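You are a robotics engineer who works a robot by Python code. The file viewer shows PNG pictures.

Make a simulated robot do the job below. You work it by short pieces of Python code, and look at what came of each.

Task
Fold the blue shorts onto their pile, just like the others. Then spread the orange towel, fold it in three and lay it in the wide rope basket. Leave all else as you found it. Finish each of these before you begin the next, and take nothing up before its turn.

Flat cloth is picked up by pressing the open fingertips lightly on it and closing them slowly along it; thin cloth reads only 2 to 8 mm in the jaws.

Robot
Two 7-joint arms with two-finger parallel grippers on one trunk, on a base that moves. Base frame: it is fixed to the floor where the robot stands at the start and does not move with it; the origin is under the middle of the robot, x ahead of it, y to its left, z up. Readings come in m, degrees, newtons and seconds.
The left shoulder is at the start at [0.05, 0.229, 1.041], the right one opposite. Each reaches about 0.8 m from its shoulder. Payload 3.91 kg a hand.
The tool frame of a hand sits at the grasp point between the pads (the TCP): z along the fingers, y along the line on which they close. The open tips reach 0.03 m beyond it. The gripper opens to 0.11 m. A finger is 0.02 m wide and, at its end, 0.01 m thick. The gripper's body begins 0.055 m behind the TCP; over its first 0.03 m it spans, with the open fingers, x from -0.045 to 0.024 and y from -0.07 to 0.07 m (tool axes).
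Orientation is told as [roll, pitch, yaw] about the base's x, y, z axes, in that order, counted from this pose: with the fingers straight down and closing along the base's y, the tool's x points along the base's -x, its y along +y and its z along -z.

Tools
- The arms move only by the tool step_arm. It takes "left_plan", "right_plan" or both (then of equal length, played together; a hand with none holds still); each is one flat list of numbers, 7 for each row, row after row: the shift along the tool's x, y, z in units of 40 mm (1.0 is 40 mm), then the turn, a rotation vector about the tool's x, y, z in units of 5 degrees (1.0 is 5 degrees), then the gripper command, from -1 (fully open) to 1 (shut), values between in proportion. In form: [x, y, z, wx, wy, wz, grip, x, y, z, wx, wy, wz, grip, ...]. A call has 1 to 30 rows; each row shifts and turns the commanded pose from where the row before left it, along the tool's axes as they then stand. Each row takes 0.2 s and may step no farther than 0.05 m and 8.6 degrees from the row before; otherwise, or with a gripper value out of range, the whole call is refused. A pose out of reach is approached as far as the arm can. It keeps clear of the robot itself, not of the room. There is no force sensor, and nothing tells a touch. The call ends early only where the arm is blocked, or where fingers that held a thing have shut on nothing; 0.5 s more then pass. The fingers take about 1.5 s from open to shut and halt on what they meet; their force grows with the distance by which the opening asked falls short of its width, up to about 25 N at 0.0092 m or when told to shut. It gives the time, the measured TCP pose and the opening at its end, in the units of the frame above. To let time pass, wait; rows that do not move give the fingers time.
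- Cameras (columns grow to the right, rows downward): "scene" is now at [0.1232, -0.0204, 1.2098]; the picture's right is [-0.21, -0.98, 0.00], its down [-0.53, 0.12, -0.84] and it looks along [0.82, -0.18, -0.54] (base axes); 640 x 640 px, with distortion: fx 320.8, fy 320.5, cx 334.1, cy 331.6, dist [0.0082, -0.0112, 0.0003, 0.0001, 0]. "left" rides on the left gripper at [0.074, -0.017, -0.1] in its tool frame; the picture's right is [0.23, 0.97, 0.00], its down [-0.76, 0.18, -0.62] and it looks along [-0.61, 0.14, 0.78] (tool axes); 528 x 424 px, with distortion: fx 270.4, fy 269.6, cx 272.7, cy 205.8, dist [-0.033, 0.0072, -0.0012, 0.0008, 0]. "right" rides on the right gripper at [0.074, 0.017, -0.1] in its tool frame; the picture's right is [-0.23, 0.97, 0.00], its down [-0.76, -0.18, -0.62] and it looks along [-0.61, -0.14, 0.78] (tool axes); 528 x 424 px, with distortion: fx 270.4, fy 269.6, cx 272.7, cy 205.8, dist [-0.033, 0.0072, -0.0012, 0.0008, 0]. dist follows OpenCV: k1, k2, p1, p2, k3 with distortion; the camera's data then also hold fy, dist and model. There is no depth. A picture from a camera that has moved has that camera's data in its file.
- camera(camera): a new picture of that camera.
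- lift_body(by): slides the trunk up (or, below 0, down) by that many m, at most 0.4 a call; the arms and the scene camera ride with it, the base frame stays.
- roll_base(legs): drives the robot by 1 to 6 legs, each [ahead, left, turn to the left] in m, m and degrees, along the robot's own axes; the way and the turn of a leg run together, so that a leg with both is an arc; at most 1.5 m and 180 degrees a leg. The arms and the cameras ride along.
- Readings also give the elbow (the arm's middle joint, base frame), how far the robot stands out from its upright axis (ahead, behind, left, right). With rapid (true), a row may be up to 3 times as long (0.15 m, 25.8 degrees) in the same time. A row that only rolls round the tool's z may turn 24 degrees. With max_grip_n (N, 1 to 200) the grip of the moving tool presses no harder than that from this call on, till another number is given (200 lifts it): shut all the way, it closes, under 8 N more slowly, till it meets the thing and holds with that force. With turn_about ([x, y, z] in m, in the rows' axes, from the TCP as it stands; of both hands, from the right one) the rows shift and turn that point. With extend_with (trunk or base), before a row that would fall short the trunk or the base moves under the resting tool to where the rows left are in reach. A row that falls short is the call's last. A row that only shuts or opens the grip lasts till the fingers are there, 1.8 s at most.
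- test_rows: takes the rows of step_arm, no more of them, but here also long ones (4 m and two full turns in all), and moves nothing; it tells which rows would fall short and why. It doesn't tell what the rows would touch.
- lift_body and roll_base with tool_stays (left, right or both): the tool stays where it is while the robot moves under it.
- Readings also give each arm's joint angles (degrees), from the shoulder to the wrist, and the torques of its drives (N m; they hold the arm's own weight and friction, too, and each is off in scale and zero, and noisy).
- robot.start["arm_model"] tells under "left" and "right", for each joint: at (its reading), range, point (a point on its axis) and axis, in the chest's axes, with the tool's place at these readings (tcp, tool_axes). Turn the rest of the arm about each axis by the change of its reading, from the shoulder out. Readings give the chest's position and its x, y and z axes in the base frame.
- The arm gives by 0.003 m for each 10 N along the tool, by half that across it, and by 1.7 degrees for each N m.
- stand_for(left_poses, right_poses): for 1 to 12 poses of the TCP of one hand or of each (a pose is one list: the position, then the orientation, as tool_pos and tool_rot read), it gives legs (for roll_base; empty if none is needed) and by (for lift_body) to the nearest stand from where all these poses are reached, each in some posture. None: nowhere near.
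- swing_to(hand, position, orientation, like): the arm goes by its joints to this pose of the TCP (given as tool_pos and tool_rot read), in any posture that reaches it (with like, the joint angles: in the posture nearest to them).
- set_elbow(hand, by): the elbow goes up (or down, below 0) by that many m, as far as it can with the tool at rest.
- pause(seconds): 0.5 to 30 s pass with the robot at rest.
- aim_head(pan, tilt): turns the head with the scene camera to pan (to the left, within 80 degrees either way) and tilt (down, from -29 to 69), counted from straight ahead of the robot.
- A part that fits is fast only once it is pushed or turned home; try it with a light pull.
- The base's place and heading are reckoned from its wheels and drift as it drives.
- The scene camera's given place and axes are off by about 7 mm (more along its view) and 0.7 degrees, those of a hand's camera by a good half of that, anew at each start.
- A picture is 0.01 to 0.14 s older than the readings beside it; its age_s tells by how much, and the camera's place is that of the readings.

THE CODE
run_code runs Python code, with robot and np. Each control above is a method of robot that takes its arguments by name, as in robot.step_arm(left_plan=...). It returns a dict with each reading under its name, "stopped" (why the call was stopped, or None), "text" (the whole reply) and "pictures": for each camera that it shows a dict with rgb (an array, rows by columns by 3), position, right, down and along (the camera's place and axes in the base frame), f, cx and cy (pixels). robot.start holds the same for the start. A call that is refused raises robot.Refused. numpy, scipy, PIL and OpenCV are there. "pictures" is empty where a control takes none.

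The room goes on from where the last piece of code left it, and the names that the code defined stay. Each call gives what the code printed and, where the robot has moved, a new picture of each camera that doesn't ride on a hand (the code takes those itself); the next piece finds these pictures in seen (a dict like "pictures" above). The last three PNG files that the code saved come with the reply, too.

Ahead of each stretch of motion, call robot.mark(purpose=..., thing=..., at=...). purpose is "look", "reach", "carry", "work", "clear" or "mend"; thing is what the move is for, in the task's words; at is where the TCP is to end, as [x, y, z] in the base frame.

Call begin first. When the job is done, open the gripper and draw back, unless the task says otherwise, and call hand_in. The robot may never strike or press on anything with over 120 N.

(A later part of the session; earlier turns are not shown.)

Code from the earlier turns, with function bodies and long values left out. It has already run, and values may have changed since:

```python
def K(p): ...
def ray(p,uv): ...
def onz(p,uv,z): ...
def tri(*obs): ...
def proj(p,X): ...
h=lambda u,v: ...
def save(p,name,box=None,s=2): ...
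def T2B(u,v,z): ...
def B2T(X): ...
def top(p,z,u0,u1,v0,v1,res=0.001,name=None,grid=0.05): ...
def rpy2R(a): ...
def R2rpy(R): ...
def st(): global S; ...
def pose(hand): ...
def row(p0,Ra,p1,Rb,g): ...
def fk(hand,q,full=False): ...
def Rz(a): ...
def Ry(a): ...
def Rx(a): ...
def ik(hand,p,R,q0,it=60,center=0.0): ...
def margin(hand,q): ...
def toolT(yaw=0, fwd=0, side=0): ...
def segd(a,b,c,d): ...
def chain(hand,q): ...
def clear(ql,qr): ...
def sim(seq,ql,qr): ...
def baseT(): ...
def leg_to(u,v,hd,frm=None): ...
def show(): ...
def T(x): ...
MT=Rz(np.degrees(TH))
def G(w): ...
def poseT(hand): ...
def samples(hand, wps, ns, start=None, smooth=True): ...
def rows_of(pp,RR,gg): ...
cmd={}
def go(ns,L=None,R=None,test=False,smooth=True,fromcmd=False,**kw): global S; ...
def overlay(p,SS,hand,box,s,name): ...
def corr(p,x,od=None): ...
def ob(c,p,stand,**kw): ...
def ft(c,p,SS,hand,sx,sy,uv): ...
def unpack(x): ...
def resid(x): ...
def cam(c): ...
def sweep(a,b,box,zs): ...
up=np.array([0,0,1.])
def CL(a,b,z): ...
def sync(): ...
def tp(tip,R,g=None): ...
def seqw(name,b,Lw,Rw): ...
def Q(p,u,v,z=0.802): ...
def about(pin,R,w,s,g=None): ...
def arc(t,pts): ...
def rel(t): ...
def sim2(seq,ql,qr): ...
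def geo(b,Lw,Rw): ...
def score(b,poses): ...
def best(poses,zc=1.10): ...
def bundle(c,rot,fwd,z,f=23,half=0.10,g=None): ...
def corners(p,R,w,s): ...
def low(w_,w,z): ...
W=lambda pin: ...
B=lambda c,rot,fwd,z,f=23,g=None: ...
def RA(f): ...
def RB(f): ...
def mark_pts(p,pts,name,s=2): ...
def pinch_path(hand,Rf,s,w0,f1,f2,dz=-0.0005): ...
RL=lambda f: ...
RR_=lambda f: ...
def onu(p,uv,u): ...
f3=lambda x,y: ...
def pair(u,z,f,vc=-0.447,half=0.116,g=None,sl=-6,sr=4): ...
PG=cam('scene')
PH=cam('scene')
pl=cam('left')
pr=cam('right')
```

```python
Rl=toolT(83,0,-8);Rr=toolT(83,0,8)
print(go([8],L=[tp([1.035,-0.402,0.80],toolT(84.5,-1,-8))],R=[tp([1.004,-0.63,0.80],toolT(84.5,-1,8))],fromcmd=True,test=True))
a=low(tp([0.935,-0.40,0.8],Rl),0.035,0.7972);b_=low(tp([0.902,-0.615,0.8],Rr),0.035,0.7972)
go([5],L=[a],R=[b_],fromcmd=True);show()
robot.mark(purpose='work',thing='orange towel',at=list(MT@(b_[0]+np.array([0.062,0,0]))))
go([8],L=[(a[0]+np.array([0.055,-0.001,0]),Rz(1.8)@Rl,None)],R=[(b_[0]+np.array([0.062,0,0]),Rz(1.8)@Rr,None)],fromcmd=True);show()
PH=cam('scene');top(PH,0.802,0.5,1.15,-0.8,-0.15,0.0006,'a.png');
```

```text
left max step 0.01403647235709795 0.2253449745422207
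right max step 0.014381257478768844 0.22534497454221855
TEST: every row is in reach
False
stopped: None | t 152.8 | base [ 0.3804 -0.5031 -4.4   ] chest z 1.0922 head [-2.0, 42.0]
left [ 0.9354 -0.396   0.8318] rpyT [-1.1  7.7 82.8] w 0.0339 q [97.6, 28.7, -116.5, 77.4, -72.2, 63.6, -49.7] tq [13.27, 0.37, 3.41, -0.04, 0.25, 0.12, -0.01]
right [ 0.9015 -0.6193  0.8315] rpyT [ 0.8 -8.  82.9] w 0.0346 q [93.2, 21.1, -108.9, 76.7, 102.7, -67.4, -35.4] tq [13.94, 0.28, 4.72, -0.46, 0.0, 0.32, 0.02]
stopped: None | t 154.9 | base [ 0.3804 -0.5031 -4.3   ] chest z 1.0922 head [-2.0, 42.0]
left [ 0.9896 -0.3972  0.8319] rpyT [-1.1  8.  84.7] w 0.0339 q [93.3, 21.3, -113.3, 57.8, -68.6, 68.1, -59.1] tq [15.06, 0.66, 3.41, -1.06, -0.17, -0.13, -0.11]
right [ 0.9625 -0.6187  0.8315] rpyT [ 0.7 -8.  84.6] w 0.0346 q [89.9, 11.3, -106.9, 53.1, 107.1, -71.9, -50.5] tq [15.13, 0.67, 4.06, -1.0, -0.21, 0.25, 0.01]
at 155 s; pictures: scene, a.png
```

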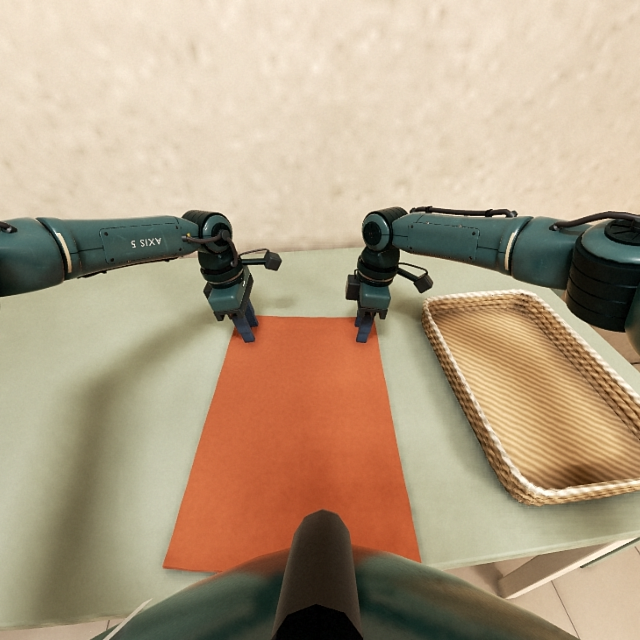

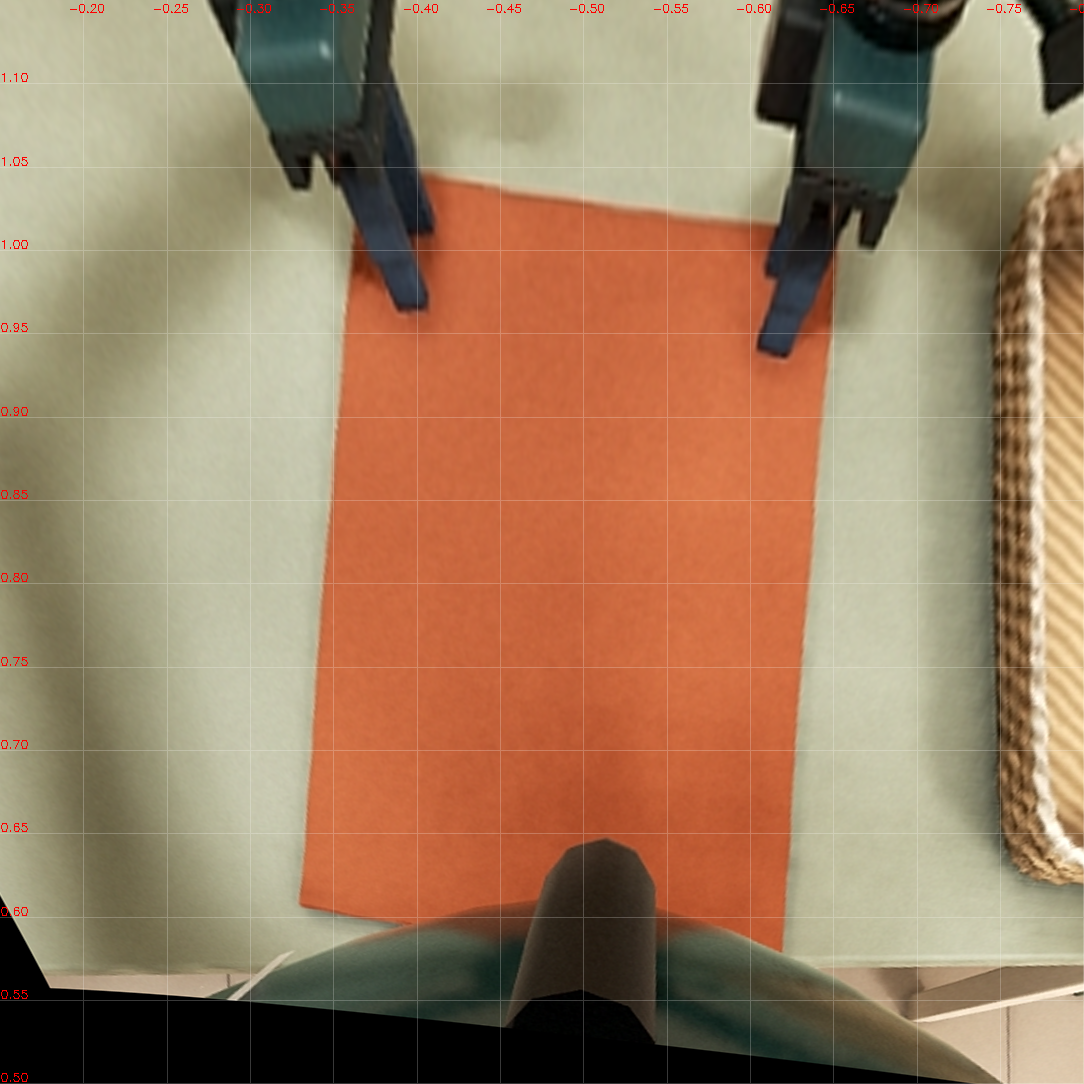

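```python
def RFl(f): return Rz(-5)@toolT(90,f,-8)
def RFr(f): return Rz(-5)@toolT(90,f,8)
pinL=np.array([1.009,-0.393,0.80]);pinR=np.array([0.979,-0.623,0.80])
wL=low(about(pinL,RFl(-1),0.05,1),0.05,0.7955);wR=low(about(pinR,RFr(-1),0.05,1),0.05,0.7955)
robot.mark(purpose='reach',thing='orange towel',at=list(MT@wR[0]))
go([2,4],L=[(cmd['left'][0]+up*0.025+np.array([0.004,0,0]),None,None),(wL[0]+up*0.035,wL[1],wL[2])],R=[(cmd['right'][0]+up*0.025+np.array([0.004,0,0]),None,None),(wR[0]+up*0.035,wR[1],wR[2])],fromcmd=True)
show()
pl=cam('left');pr=cam('right');PH=cam('scene')
mark_pts(pl,list(corners(wL[0],wL[1],0.05,1))+list(corners(wL[0],wL[1],0.05,-1)),'a.png')
mark_pts(pr,list(corners(wR[0],wR[1],0.05,1))+list(corners(wR[0],wR[1],0.05,-1)),'b.png')
top(PH,0.802,0.5,1.15,-0.8,-0.15,0.0006,'c.png');
```

```text
stopped: None | t 156.6 | base [ 0.3804 -0.5031 -4.3   ] chest z 1.0922 head [-2.0, 42.0]
left [ 1.035  -0.3921  0.8626] rpyT [ 0.8  8.  85. ] w 0.0499 q [90.9, 10.2, -109.5, 30.2, -64.7, 79.6, -73.2] tq [18.94, 1.2, 2.26, -0.45, 0.09, -0.03, -0.05]
right [ 1.0035 -0.6293  0.8631] rpyT [ 1.  -8.  84.9] w 0.0499 q [89.3, 2.3, -102.9, 30.1, 108.5, -80.2, -63.5] tq [18.12, 0.25, 3.04, -0.88, 0.05, 0.13, 0.02]
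at 157 s; pictures: scene, a.png, b.png, c.png
```

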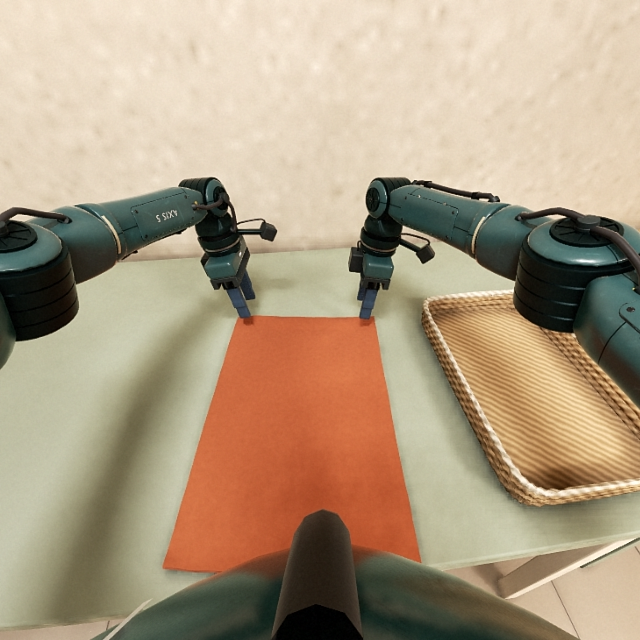

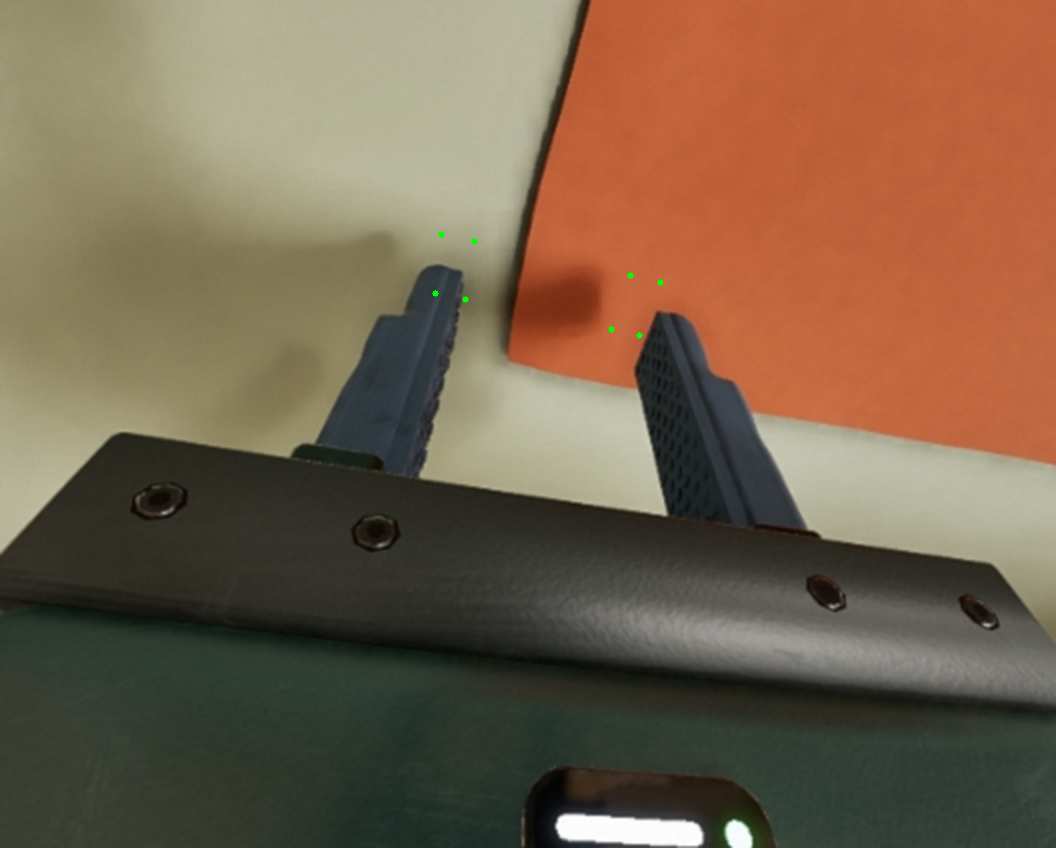

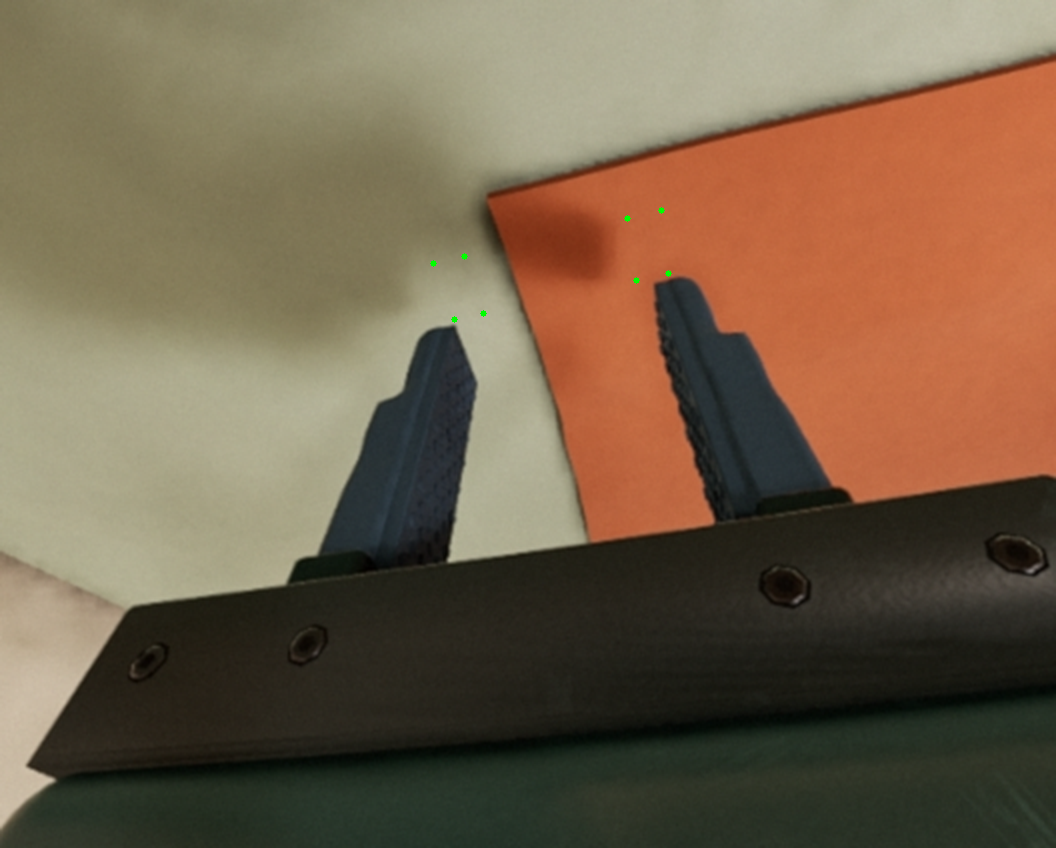

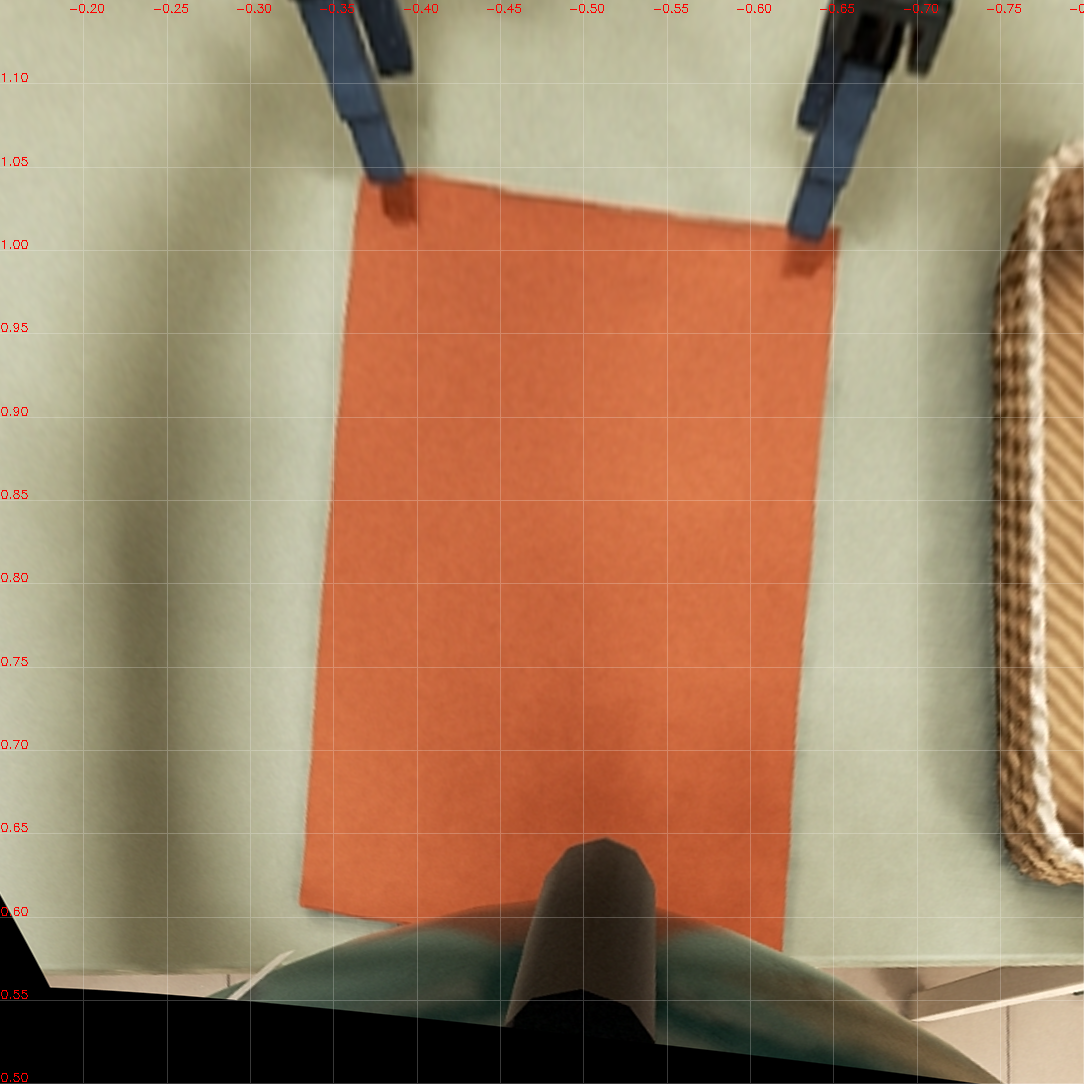

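```python
S=robot.pause(seconds=1.5)
go([4],L=[wL],R=[wR],fromcmd=True);show()
go([3,3,4,2],L=pinch_path('left',RFl,1,0.05,-2,-2,0),R=pinch_path('right',RFr,1,0.05,-2,-2,0),fromcmd=True,smooth=False)
show()
save(cam('left'),'a.png',s=1.5);save(cam('right'),'b.png',s=1.5);save(cam('scene'),'c.png',(190,240,430,400),5)
```

```text
stopped: None | t 159.5 | base [ 0.3804 -0.5031 -4.3   ] chest z 1.0925 head [-2.0, 42.0]
left [ 1.0348 -0.3921  0.8303] rpyT [ 0.9  8.  85.1] w 0.0502 q [87.1, 8.3, -109.4, 26.2, -65.1, 77.6, -75.3] tq [15.1, 0.7, 1.81, -0.76, 0.06, -0.31, -0.13]
right [ 1.0034 -0.629   0.8312] rpyT [ 0.9 -8.  84.8] w 0.0496 q [85.5, 0.3, -102.3, 25.9, 107.0, -78.1, -65.7] tq [14.99, 0.25, 2.02, -0.32, -0.07, -0.1, 0.02]
stopped: None | t 161.9 | base [ 0.3804 -0.5031 -4.3   ] chest z 1.0931 head [-2.0, 42.0]
left [ 1.0135 -0.3904  0.8309] rpyT [ 1.7  8.1 84.8] w 0.0061 q [89.6, 15.3, -110.2, 41.5, -66.4, 74.8, -68.3] tq [15.49, 1.47, 2.26, 0.11, 0.07, 0.35, -0.1]
right [ 0.9833 -0.6268  0.8314] rpyT [ 1.7 -8.  85.3] w 0.0045 q [88.1, 6.7, -105.8, 40.7, 108.9, -75.4, -58.7] tq [14.4, 0.73, 3.11, -0.82, 0.0, -0.3, -0.02]
at 162 s; pictures: scene, a.png, b.png, c.png
```

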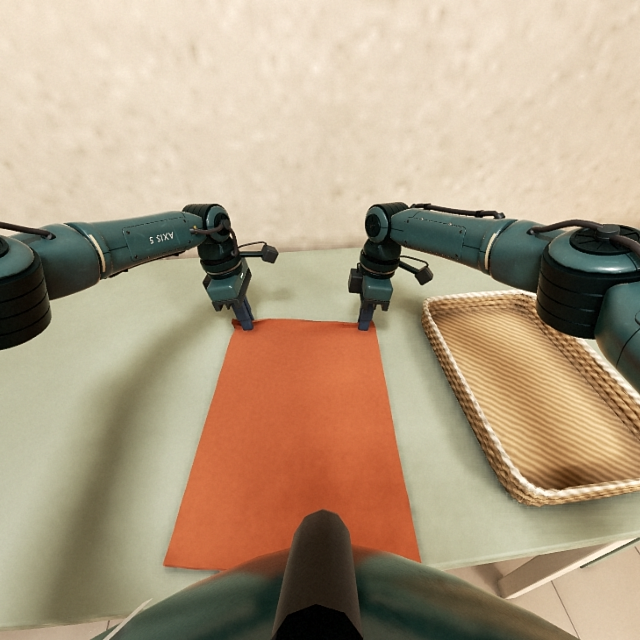

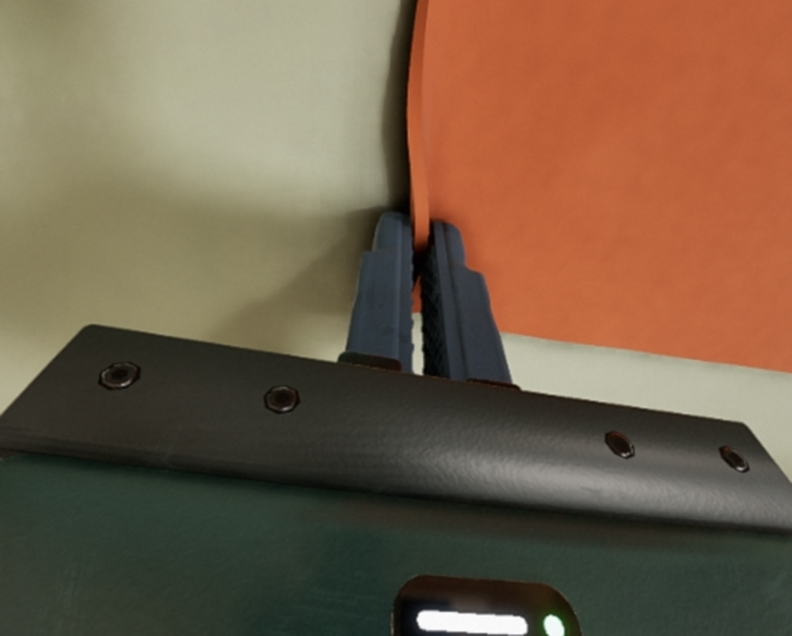

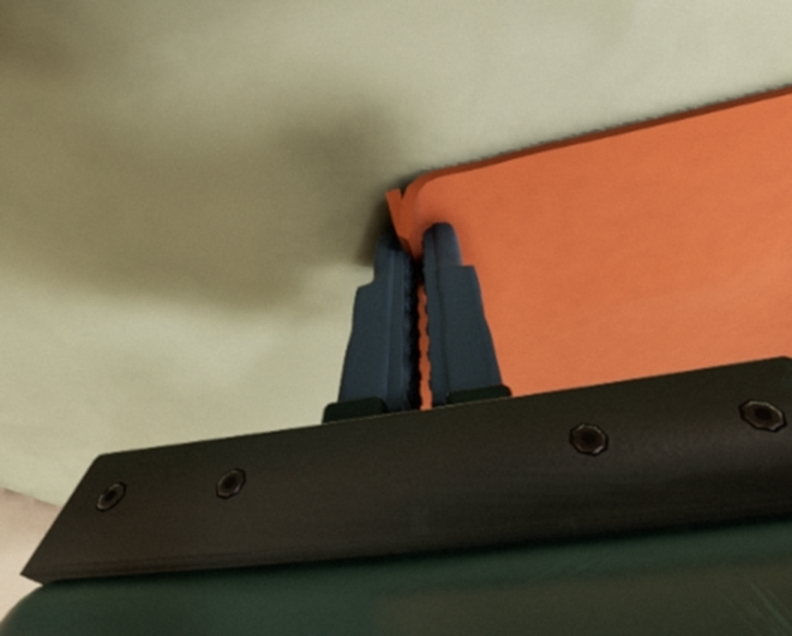

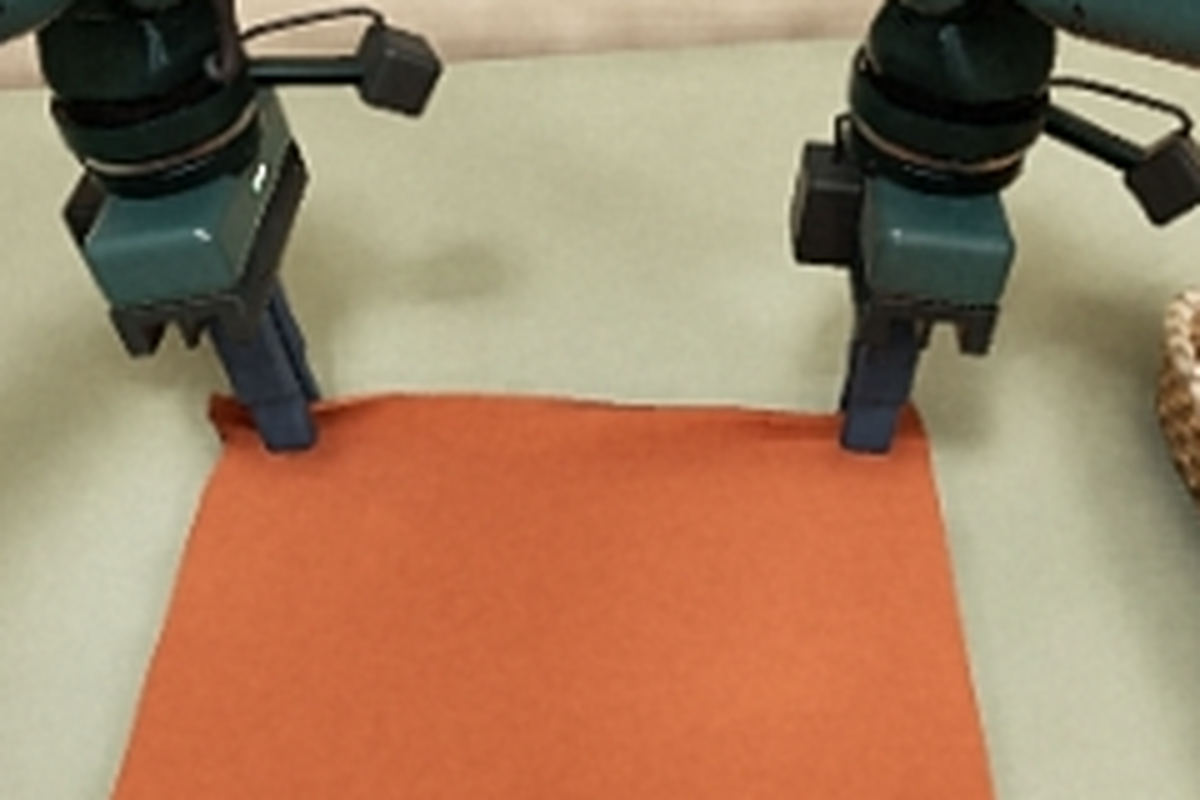

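```python
e3=Rz(-4.7)[:,0]
tL=np.array([1.014,-0.394,0.8])+e3*0.045;tR=np.array([0.984,-0.623,0.8])+e3*0.045
pts=[(0,0.012,15),(-0.015,0.047,12),(-0.055,0.09,12),(-0.112,0.108,18),(-0.175,0.084,25),(-0.212,0.04,30),(-0.226,0.016,30)]
robot.mark(purpose='work',thing='orange towel',at=list(MT@(tR-e3*0.24+up*0.04)))
go([5,3,3,3,3,3,3],L=[tp(tL+e3*s+up*z,RFl(f)) for s,z,f in pts],R=[tp(tR+e3*s+up*z,RFr(f)) for s,z,f in pts],fromcmd=True)
show()
PI=cam('scene');top(PI,0.805,0.5,1.15,-0.8,-0.15,0.0006,'a.png');save(cam('left'),'b.png',s=1.5);save(cam('right'),'c.png',s=1.5)
```

```text
stopped: None | t 167.0 | base [ 0.3804 -0.503  -4.3   ] chest z 1.0934 head [-2.0, 42.0]
left [ 0.8184 -0.3748  0.8422] rpyT [-30.1   8.1  85.1] w 0.0029 q [104.0, 48.0, -125.5, 129.1, -133.2, 56.5, 9.4] tq [10.67, -0.73, 3.73, 0.91, -0.64, 0.09, 0.02]
right [ 0.788  -0.6108  0.8423] rpyT [-29.9  -8.2  85. ] w 0.0042 q [102.9, 29.0, -122.1, 125.9, 49.1, -62.5, 24.2] tq [12.15, -0.15, 5.6, 0.29, -0.48, -0.23, -0.02]
at 167 s; pictures: scene, a.png, b.png, c.png
```

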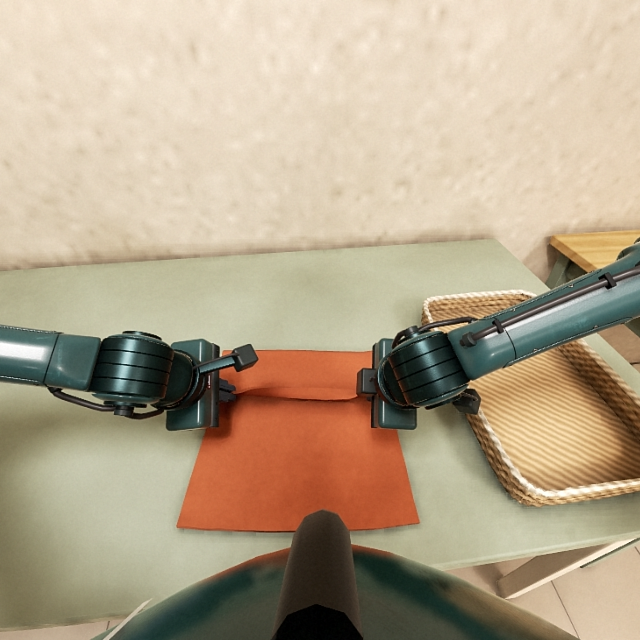

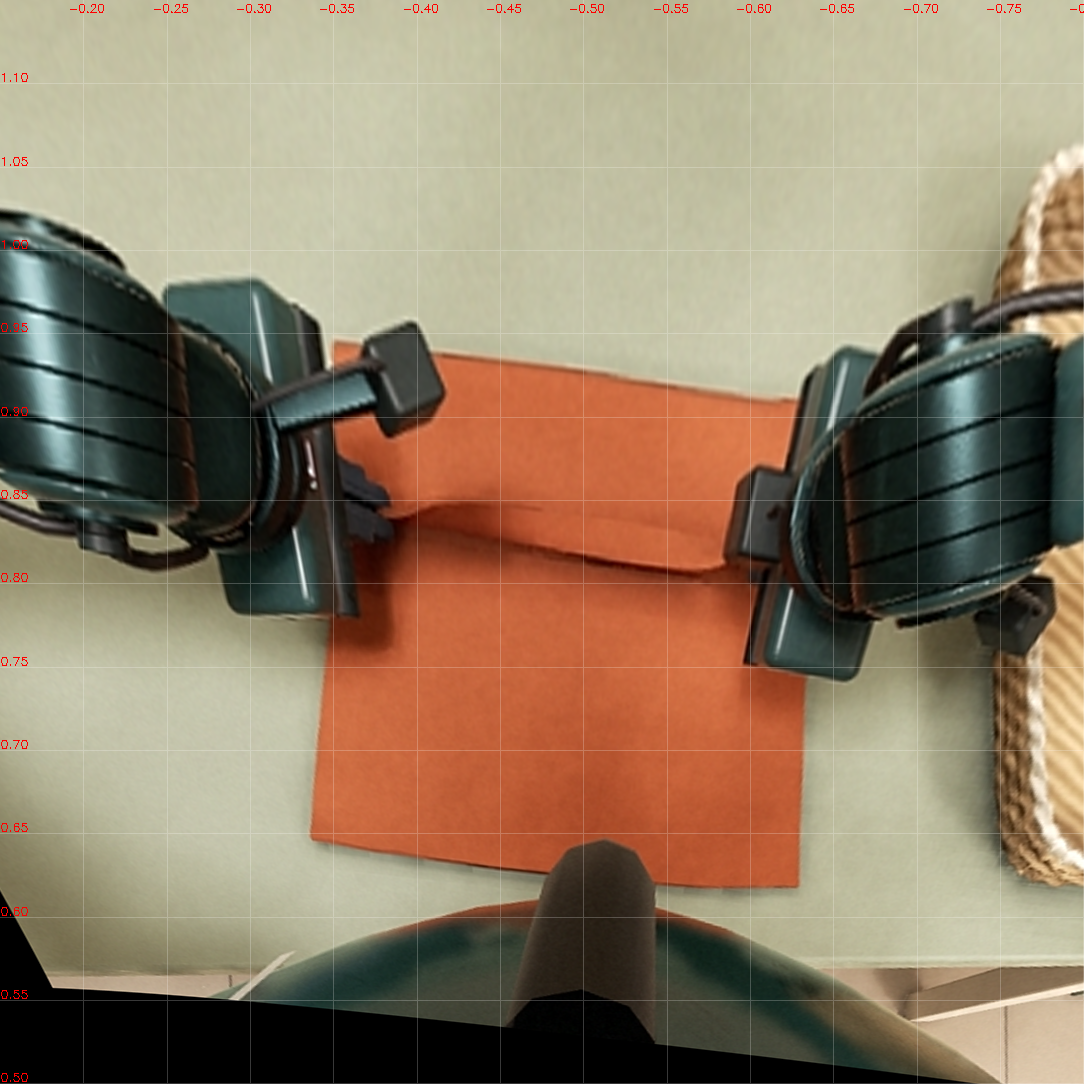

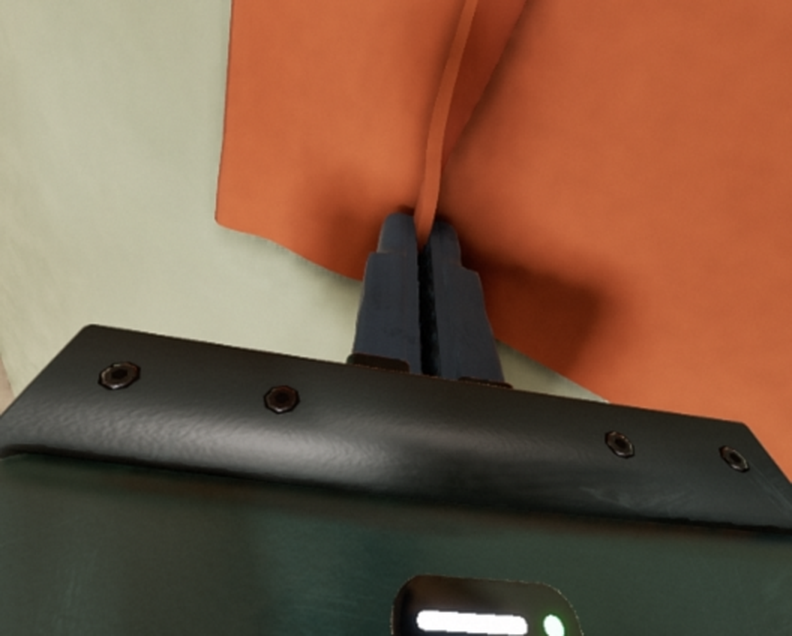

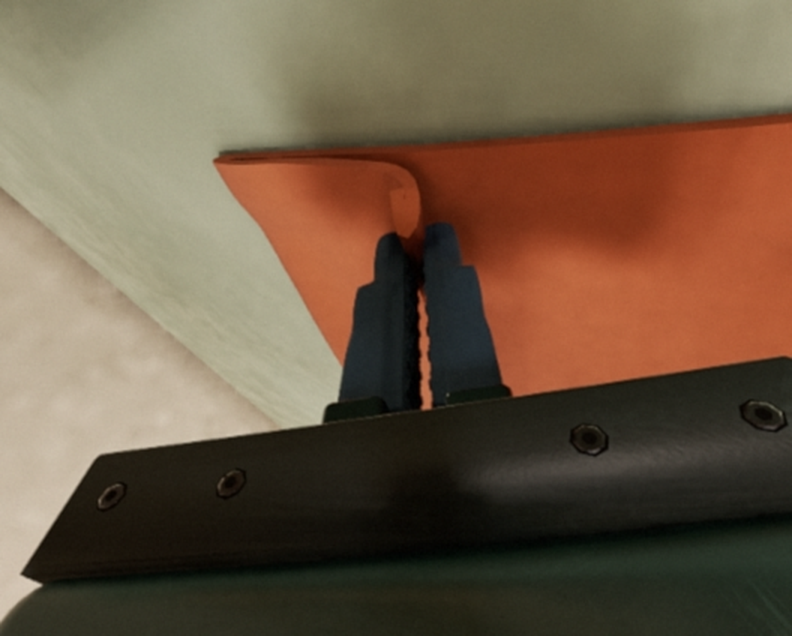

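```python
robot.mark(purpose='clear',thing='orange towel',at=list(T2B(0.75,-0.61,0.90)))
sh=np.array([0,-0.005,0])
pts=[(-0.226,0.015,30,None),(-0.243,0.022,28,G(0.035)),(-0.275,0.03,22,G(0.04)),(-0.29,0.075,12,G(0.05))]
go([1,3,3,3],L=[tp(tL+sh+e3*s+up*z,RFl(f),g) for s,z,f,g in pts],R=[tp(tR+sh+e3*s+up*z,RFr(f),g) for s,z,f,g in pts],fromcmd=True)
robot.mark(purpose='reach',thing='orange towel',at=list(T2B(0.63,-0.605,0.83)))
S=robot.roll_base(legs=[leg_to(0.305,-0.495,-4.5)]);sync()
def RNl(f): return Rz(-6)@toolT(90,f,-6)
def RNr(f): return Rz(-2)@toolT(90,f,6)
pinL=np.array([0.678,-0.367,0.80]);pinR=np.array([0.653,-0.604,0.80])
wL=low(about(pinL,RNl(1),0.05,-1),0.05,0.7955);wR=low(about(pinR,RNr(1),0.05,-1),0.05,0.7955)
go([4],L=[(wL[0]+up*0.04,wL[1],wL[2])],R=[(wR[0]+up*0.04,wR[1],wR[2])],fromcmd=True)
show()
pl=cam('left');pr=cam('right');PI=cam('scene')
mark_pts(pl,list(corners(wL[0],wL[1],0.05,1))+list(corners(wL[0],wL[1],0.05,-1)),'a.png')
mark_pts(pr,list(corners(wR[0],wR[1],0.05,1))+list(corners(wR[0],wR[1],0.05,-1)),'b.png')
top(PI,0.805,0.5,1.15,-0.8,-0.15,0.0006,'c.png');
```

```text
stopped: None | t 172.3 | base [ 0.3057 -0.4933 -4.8   ] chest z 1.0934 head [-2.0, 42.0]
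left [ 0.6521 -0.3608  0.8671] rpyT [-1.1  5.8 84. ] w 0.0502 q [112.2, 48.6, -123.0, 131.5, -89.1, 62.6, -12.6] tq [10.56, -0.38, 3.71, 0.62, 0.03, -0.09, -0.02]
right [ 0.6267 -0.6058  0.8674] rpyT [-1.1 -5.8 87.8] w 0.0496 q [107.7, 33.2, -116.2, 127.5, 91.3, -62.4, -1.7] tq [10.96, 0.51, 5.44, -0.37, -0.08, 0.09, 0.0]
at 172 s; pictures: scene, a.png, b.png, c.png
```

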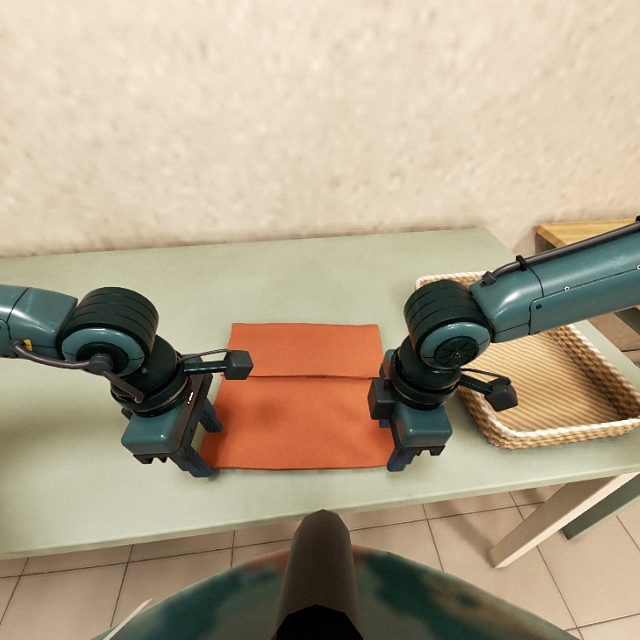

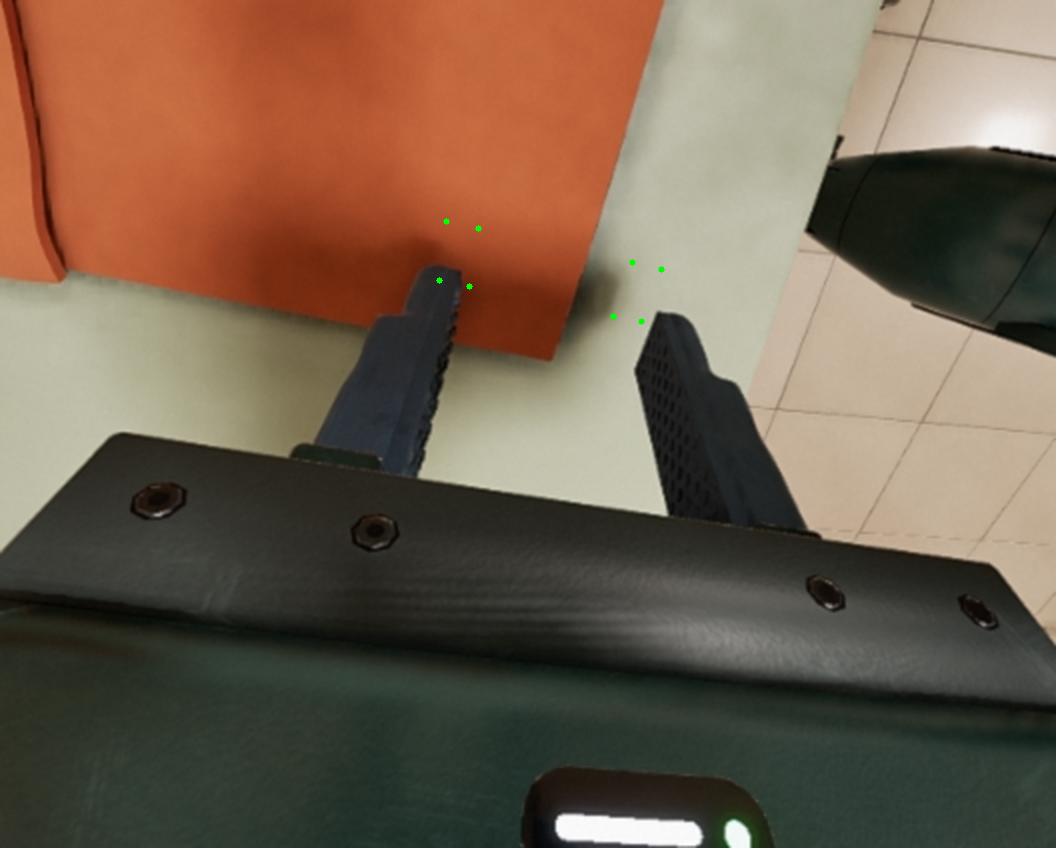

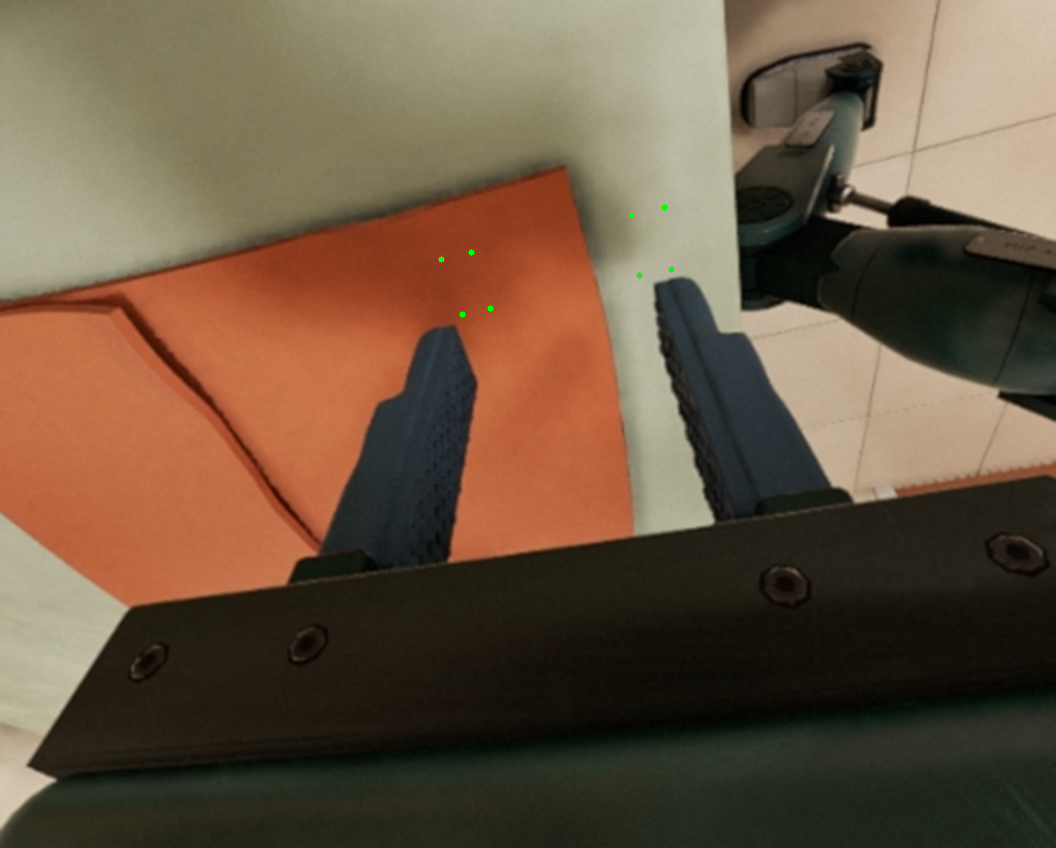

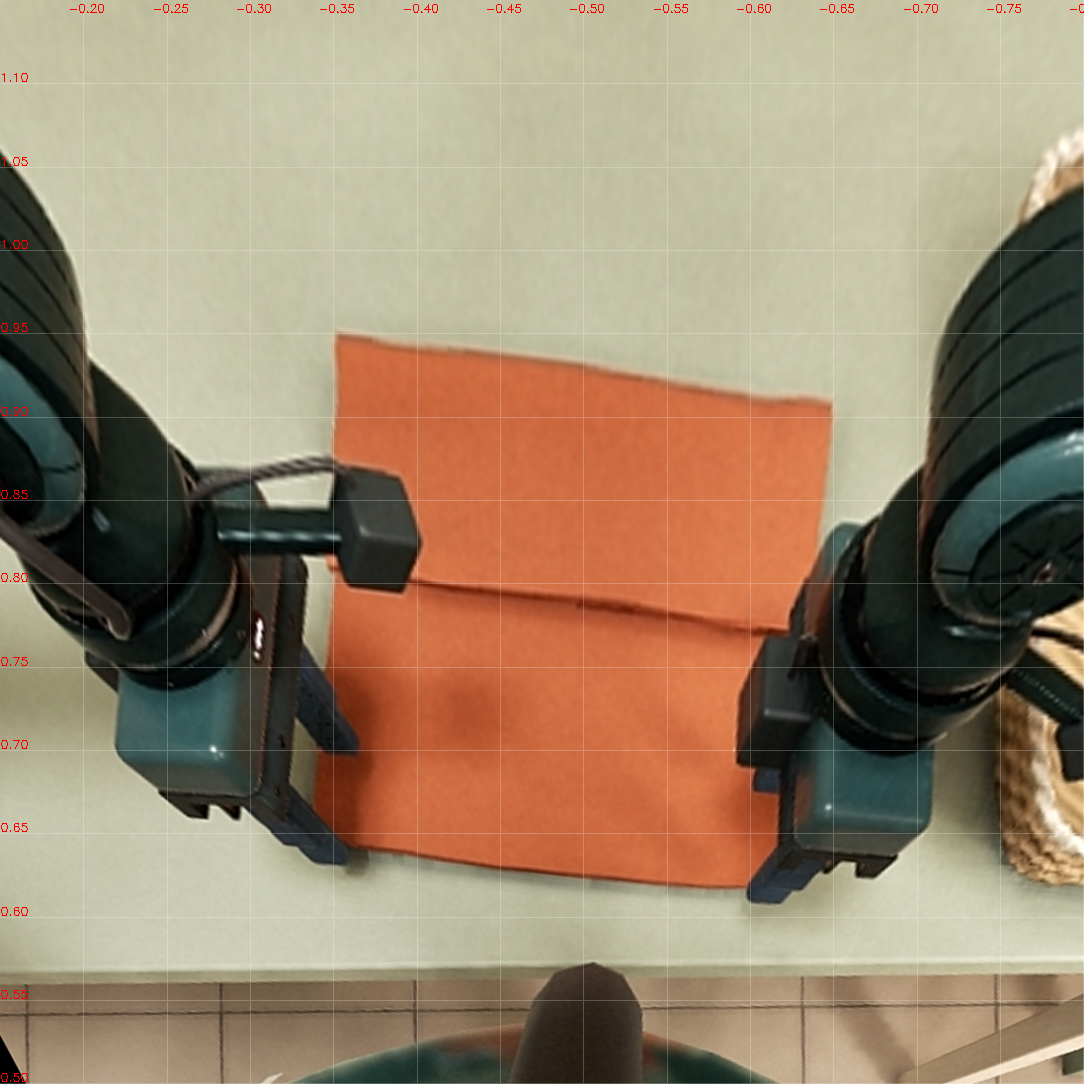

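```python
go([4],L=[wL],R=[wR],fromcmd=True);show()
go([3,3,4,2],L=pinch_path('left',RNl,-1,0.05,2,2,0),R=pinch_path('right',RNr,-1,0.05,2,2,0),fromcmd=True,smooth=False)
show()
save(cam('left'),'a.png',s=1.5);save(cam('right'),'b.png',s=1.5)
```

```text
stopped: None | t 173.6 | base [ 0.3057 -0.4933 -4.8   ] chest z 1.093 head [-2.0, 42.0]
left [ 0.652  -0.3613  0.8313] rpyT [-1.7  5.8 84. ] w 0.0499 q [107.9, 46.7, -126.5, 130.3, -96.3, 58.5, -9.8] tq [7.73, -0.99, 1.96, 1.04, -0.16, -0.11, 0.02]
right [ 0.6267 -0.6061  0.8309] rpyT [-1.6 -5.8 87.8] w 0.0493 q [103.7, 31.5, -120.0, 126.3, 84.4, -59.0, 0.8] tq [8.52, -0.99, 2.88, -0.02, -0.05, 0.16, 0.0]
stopped: None | t 176.1 | base [ 0.3057 -0.4933 -4.8   ] chest z 1.0925 head [-2.0, 42.0]
left [ 0.6732 -0.3644  0.8322] rpyT [-2.2  6.1 84. ] w 0.0061 q [107.4, 45.8, -125.3, 126.3, -94.3, 58.4, -13.1] tq [7.45, -0.29, 2.22, -0.62, -0.56, 0.24, -0.07]
right [ 0.6475 -0.6058  0.8313] rpyT [-2.1 -6.  87.9] w 0.007 q [103.4, 31.2, -119.3, 122.5, 86.1, -59.1, -3.0] tq [9.55, -0.12, 3.68, -0.89, -0.35, 0.01, -0.03]
at 176 s; pictures: scene, a.png, b.png
```

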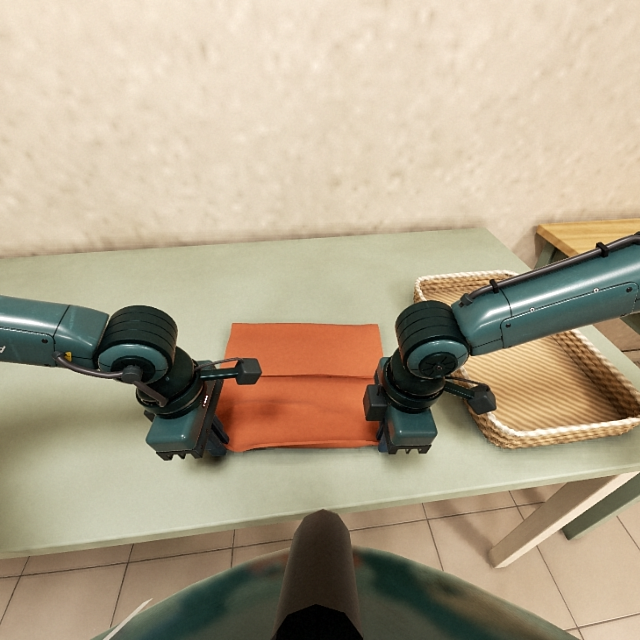

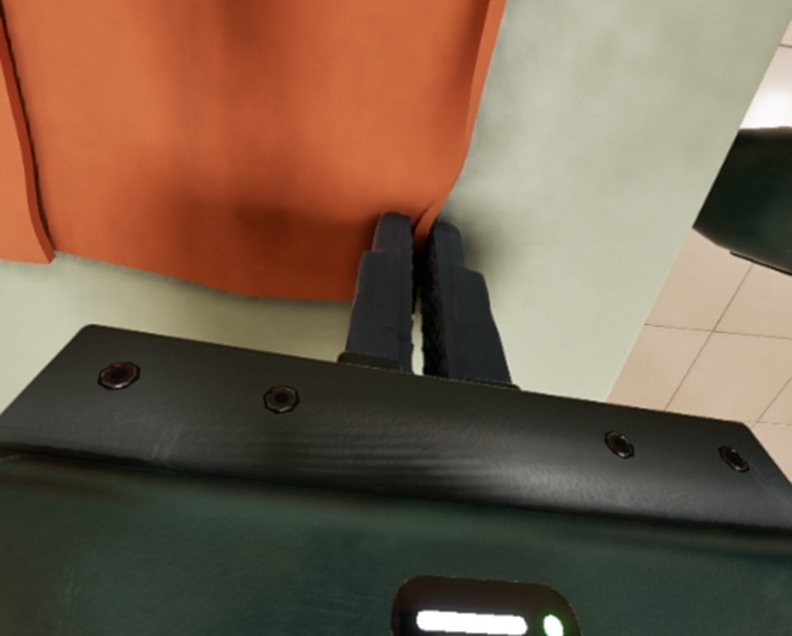

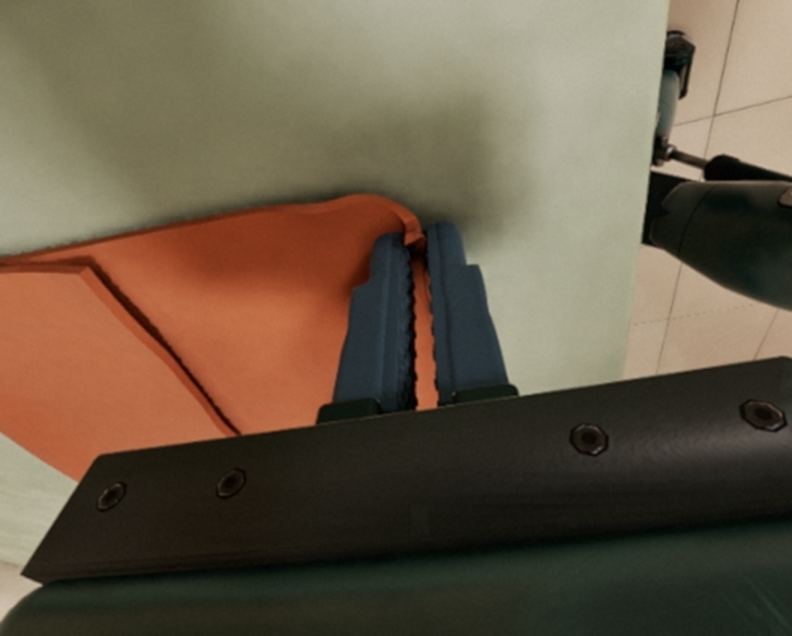

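```python
e4=Rz(-3.4)[:,0]
tL=np.array([0.674,-0.3675,0.8]);tR=np.array([0.6485,-0.6026,0.8])
pts=[(0.006,0.045,2),(0.05,0.098,0),(0.12,0.12,-3),(0.19,0.095,-5),(0.235,0.045,-5),(0.25,0.02,-5)]
robot.mark(purpose='work',thing='orange towel',at=list(MT@(tR+e4*0.245+up*0.05)))
go([3,3,3,3,3,3],L=[tp(tL+e4*s+up*z,RNl(f)) for s,z,f in pts],R=[tp(tR+e4*s*0.97+up*z,RNr(f)) for s,z,f in pts],fromcmd=True)
show()
PJ=cam('scene');top(PJ,0.808,0.7,1.05,-0.75,-0.25,0.0004,'a.png');save(cam('left'),'b.png',s=1.5);save(cam('right'),'c.png',s=1.5)
```

```text
stopped: None | t 180.4 | base [ 0.3057 -0.4933 -4.8   ] chest z 1.0935 head [-2.0, 42.0]
left [ 0.9261 -0.3795  0.85  ] rpyT [ 5.   6.2 83.9] w 0.0035 q [92.7, 16.2, -112.3, 44.8, -64.6, 78.9, -67.1] tq [18.03, 1.81, 3.18, -0.99, -0.15, -0.04, 0.02]
right [ 0.8922 -0.6208  0.8495] rpyT [ 5.1 -6.2 87.9] w 0.0042 q [91.0, 7.4, -107.8, 43.9, 111.6, -79.7, -59.6] tq [17.22, 0.33, 4.4, -1.6, 0.09, -0.25, -0.04]
at 180 s; pictures: scene, a.png, b.png, c.png
```

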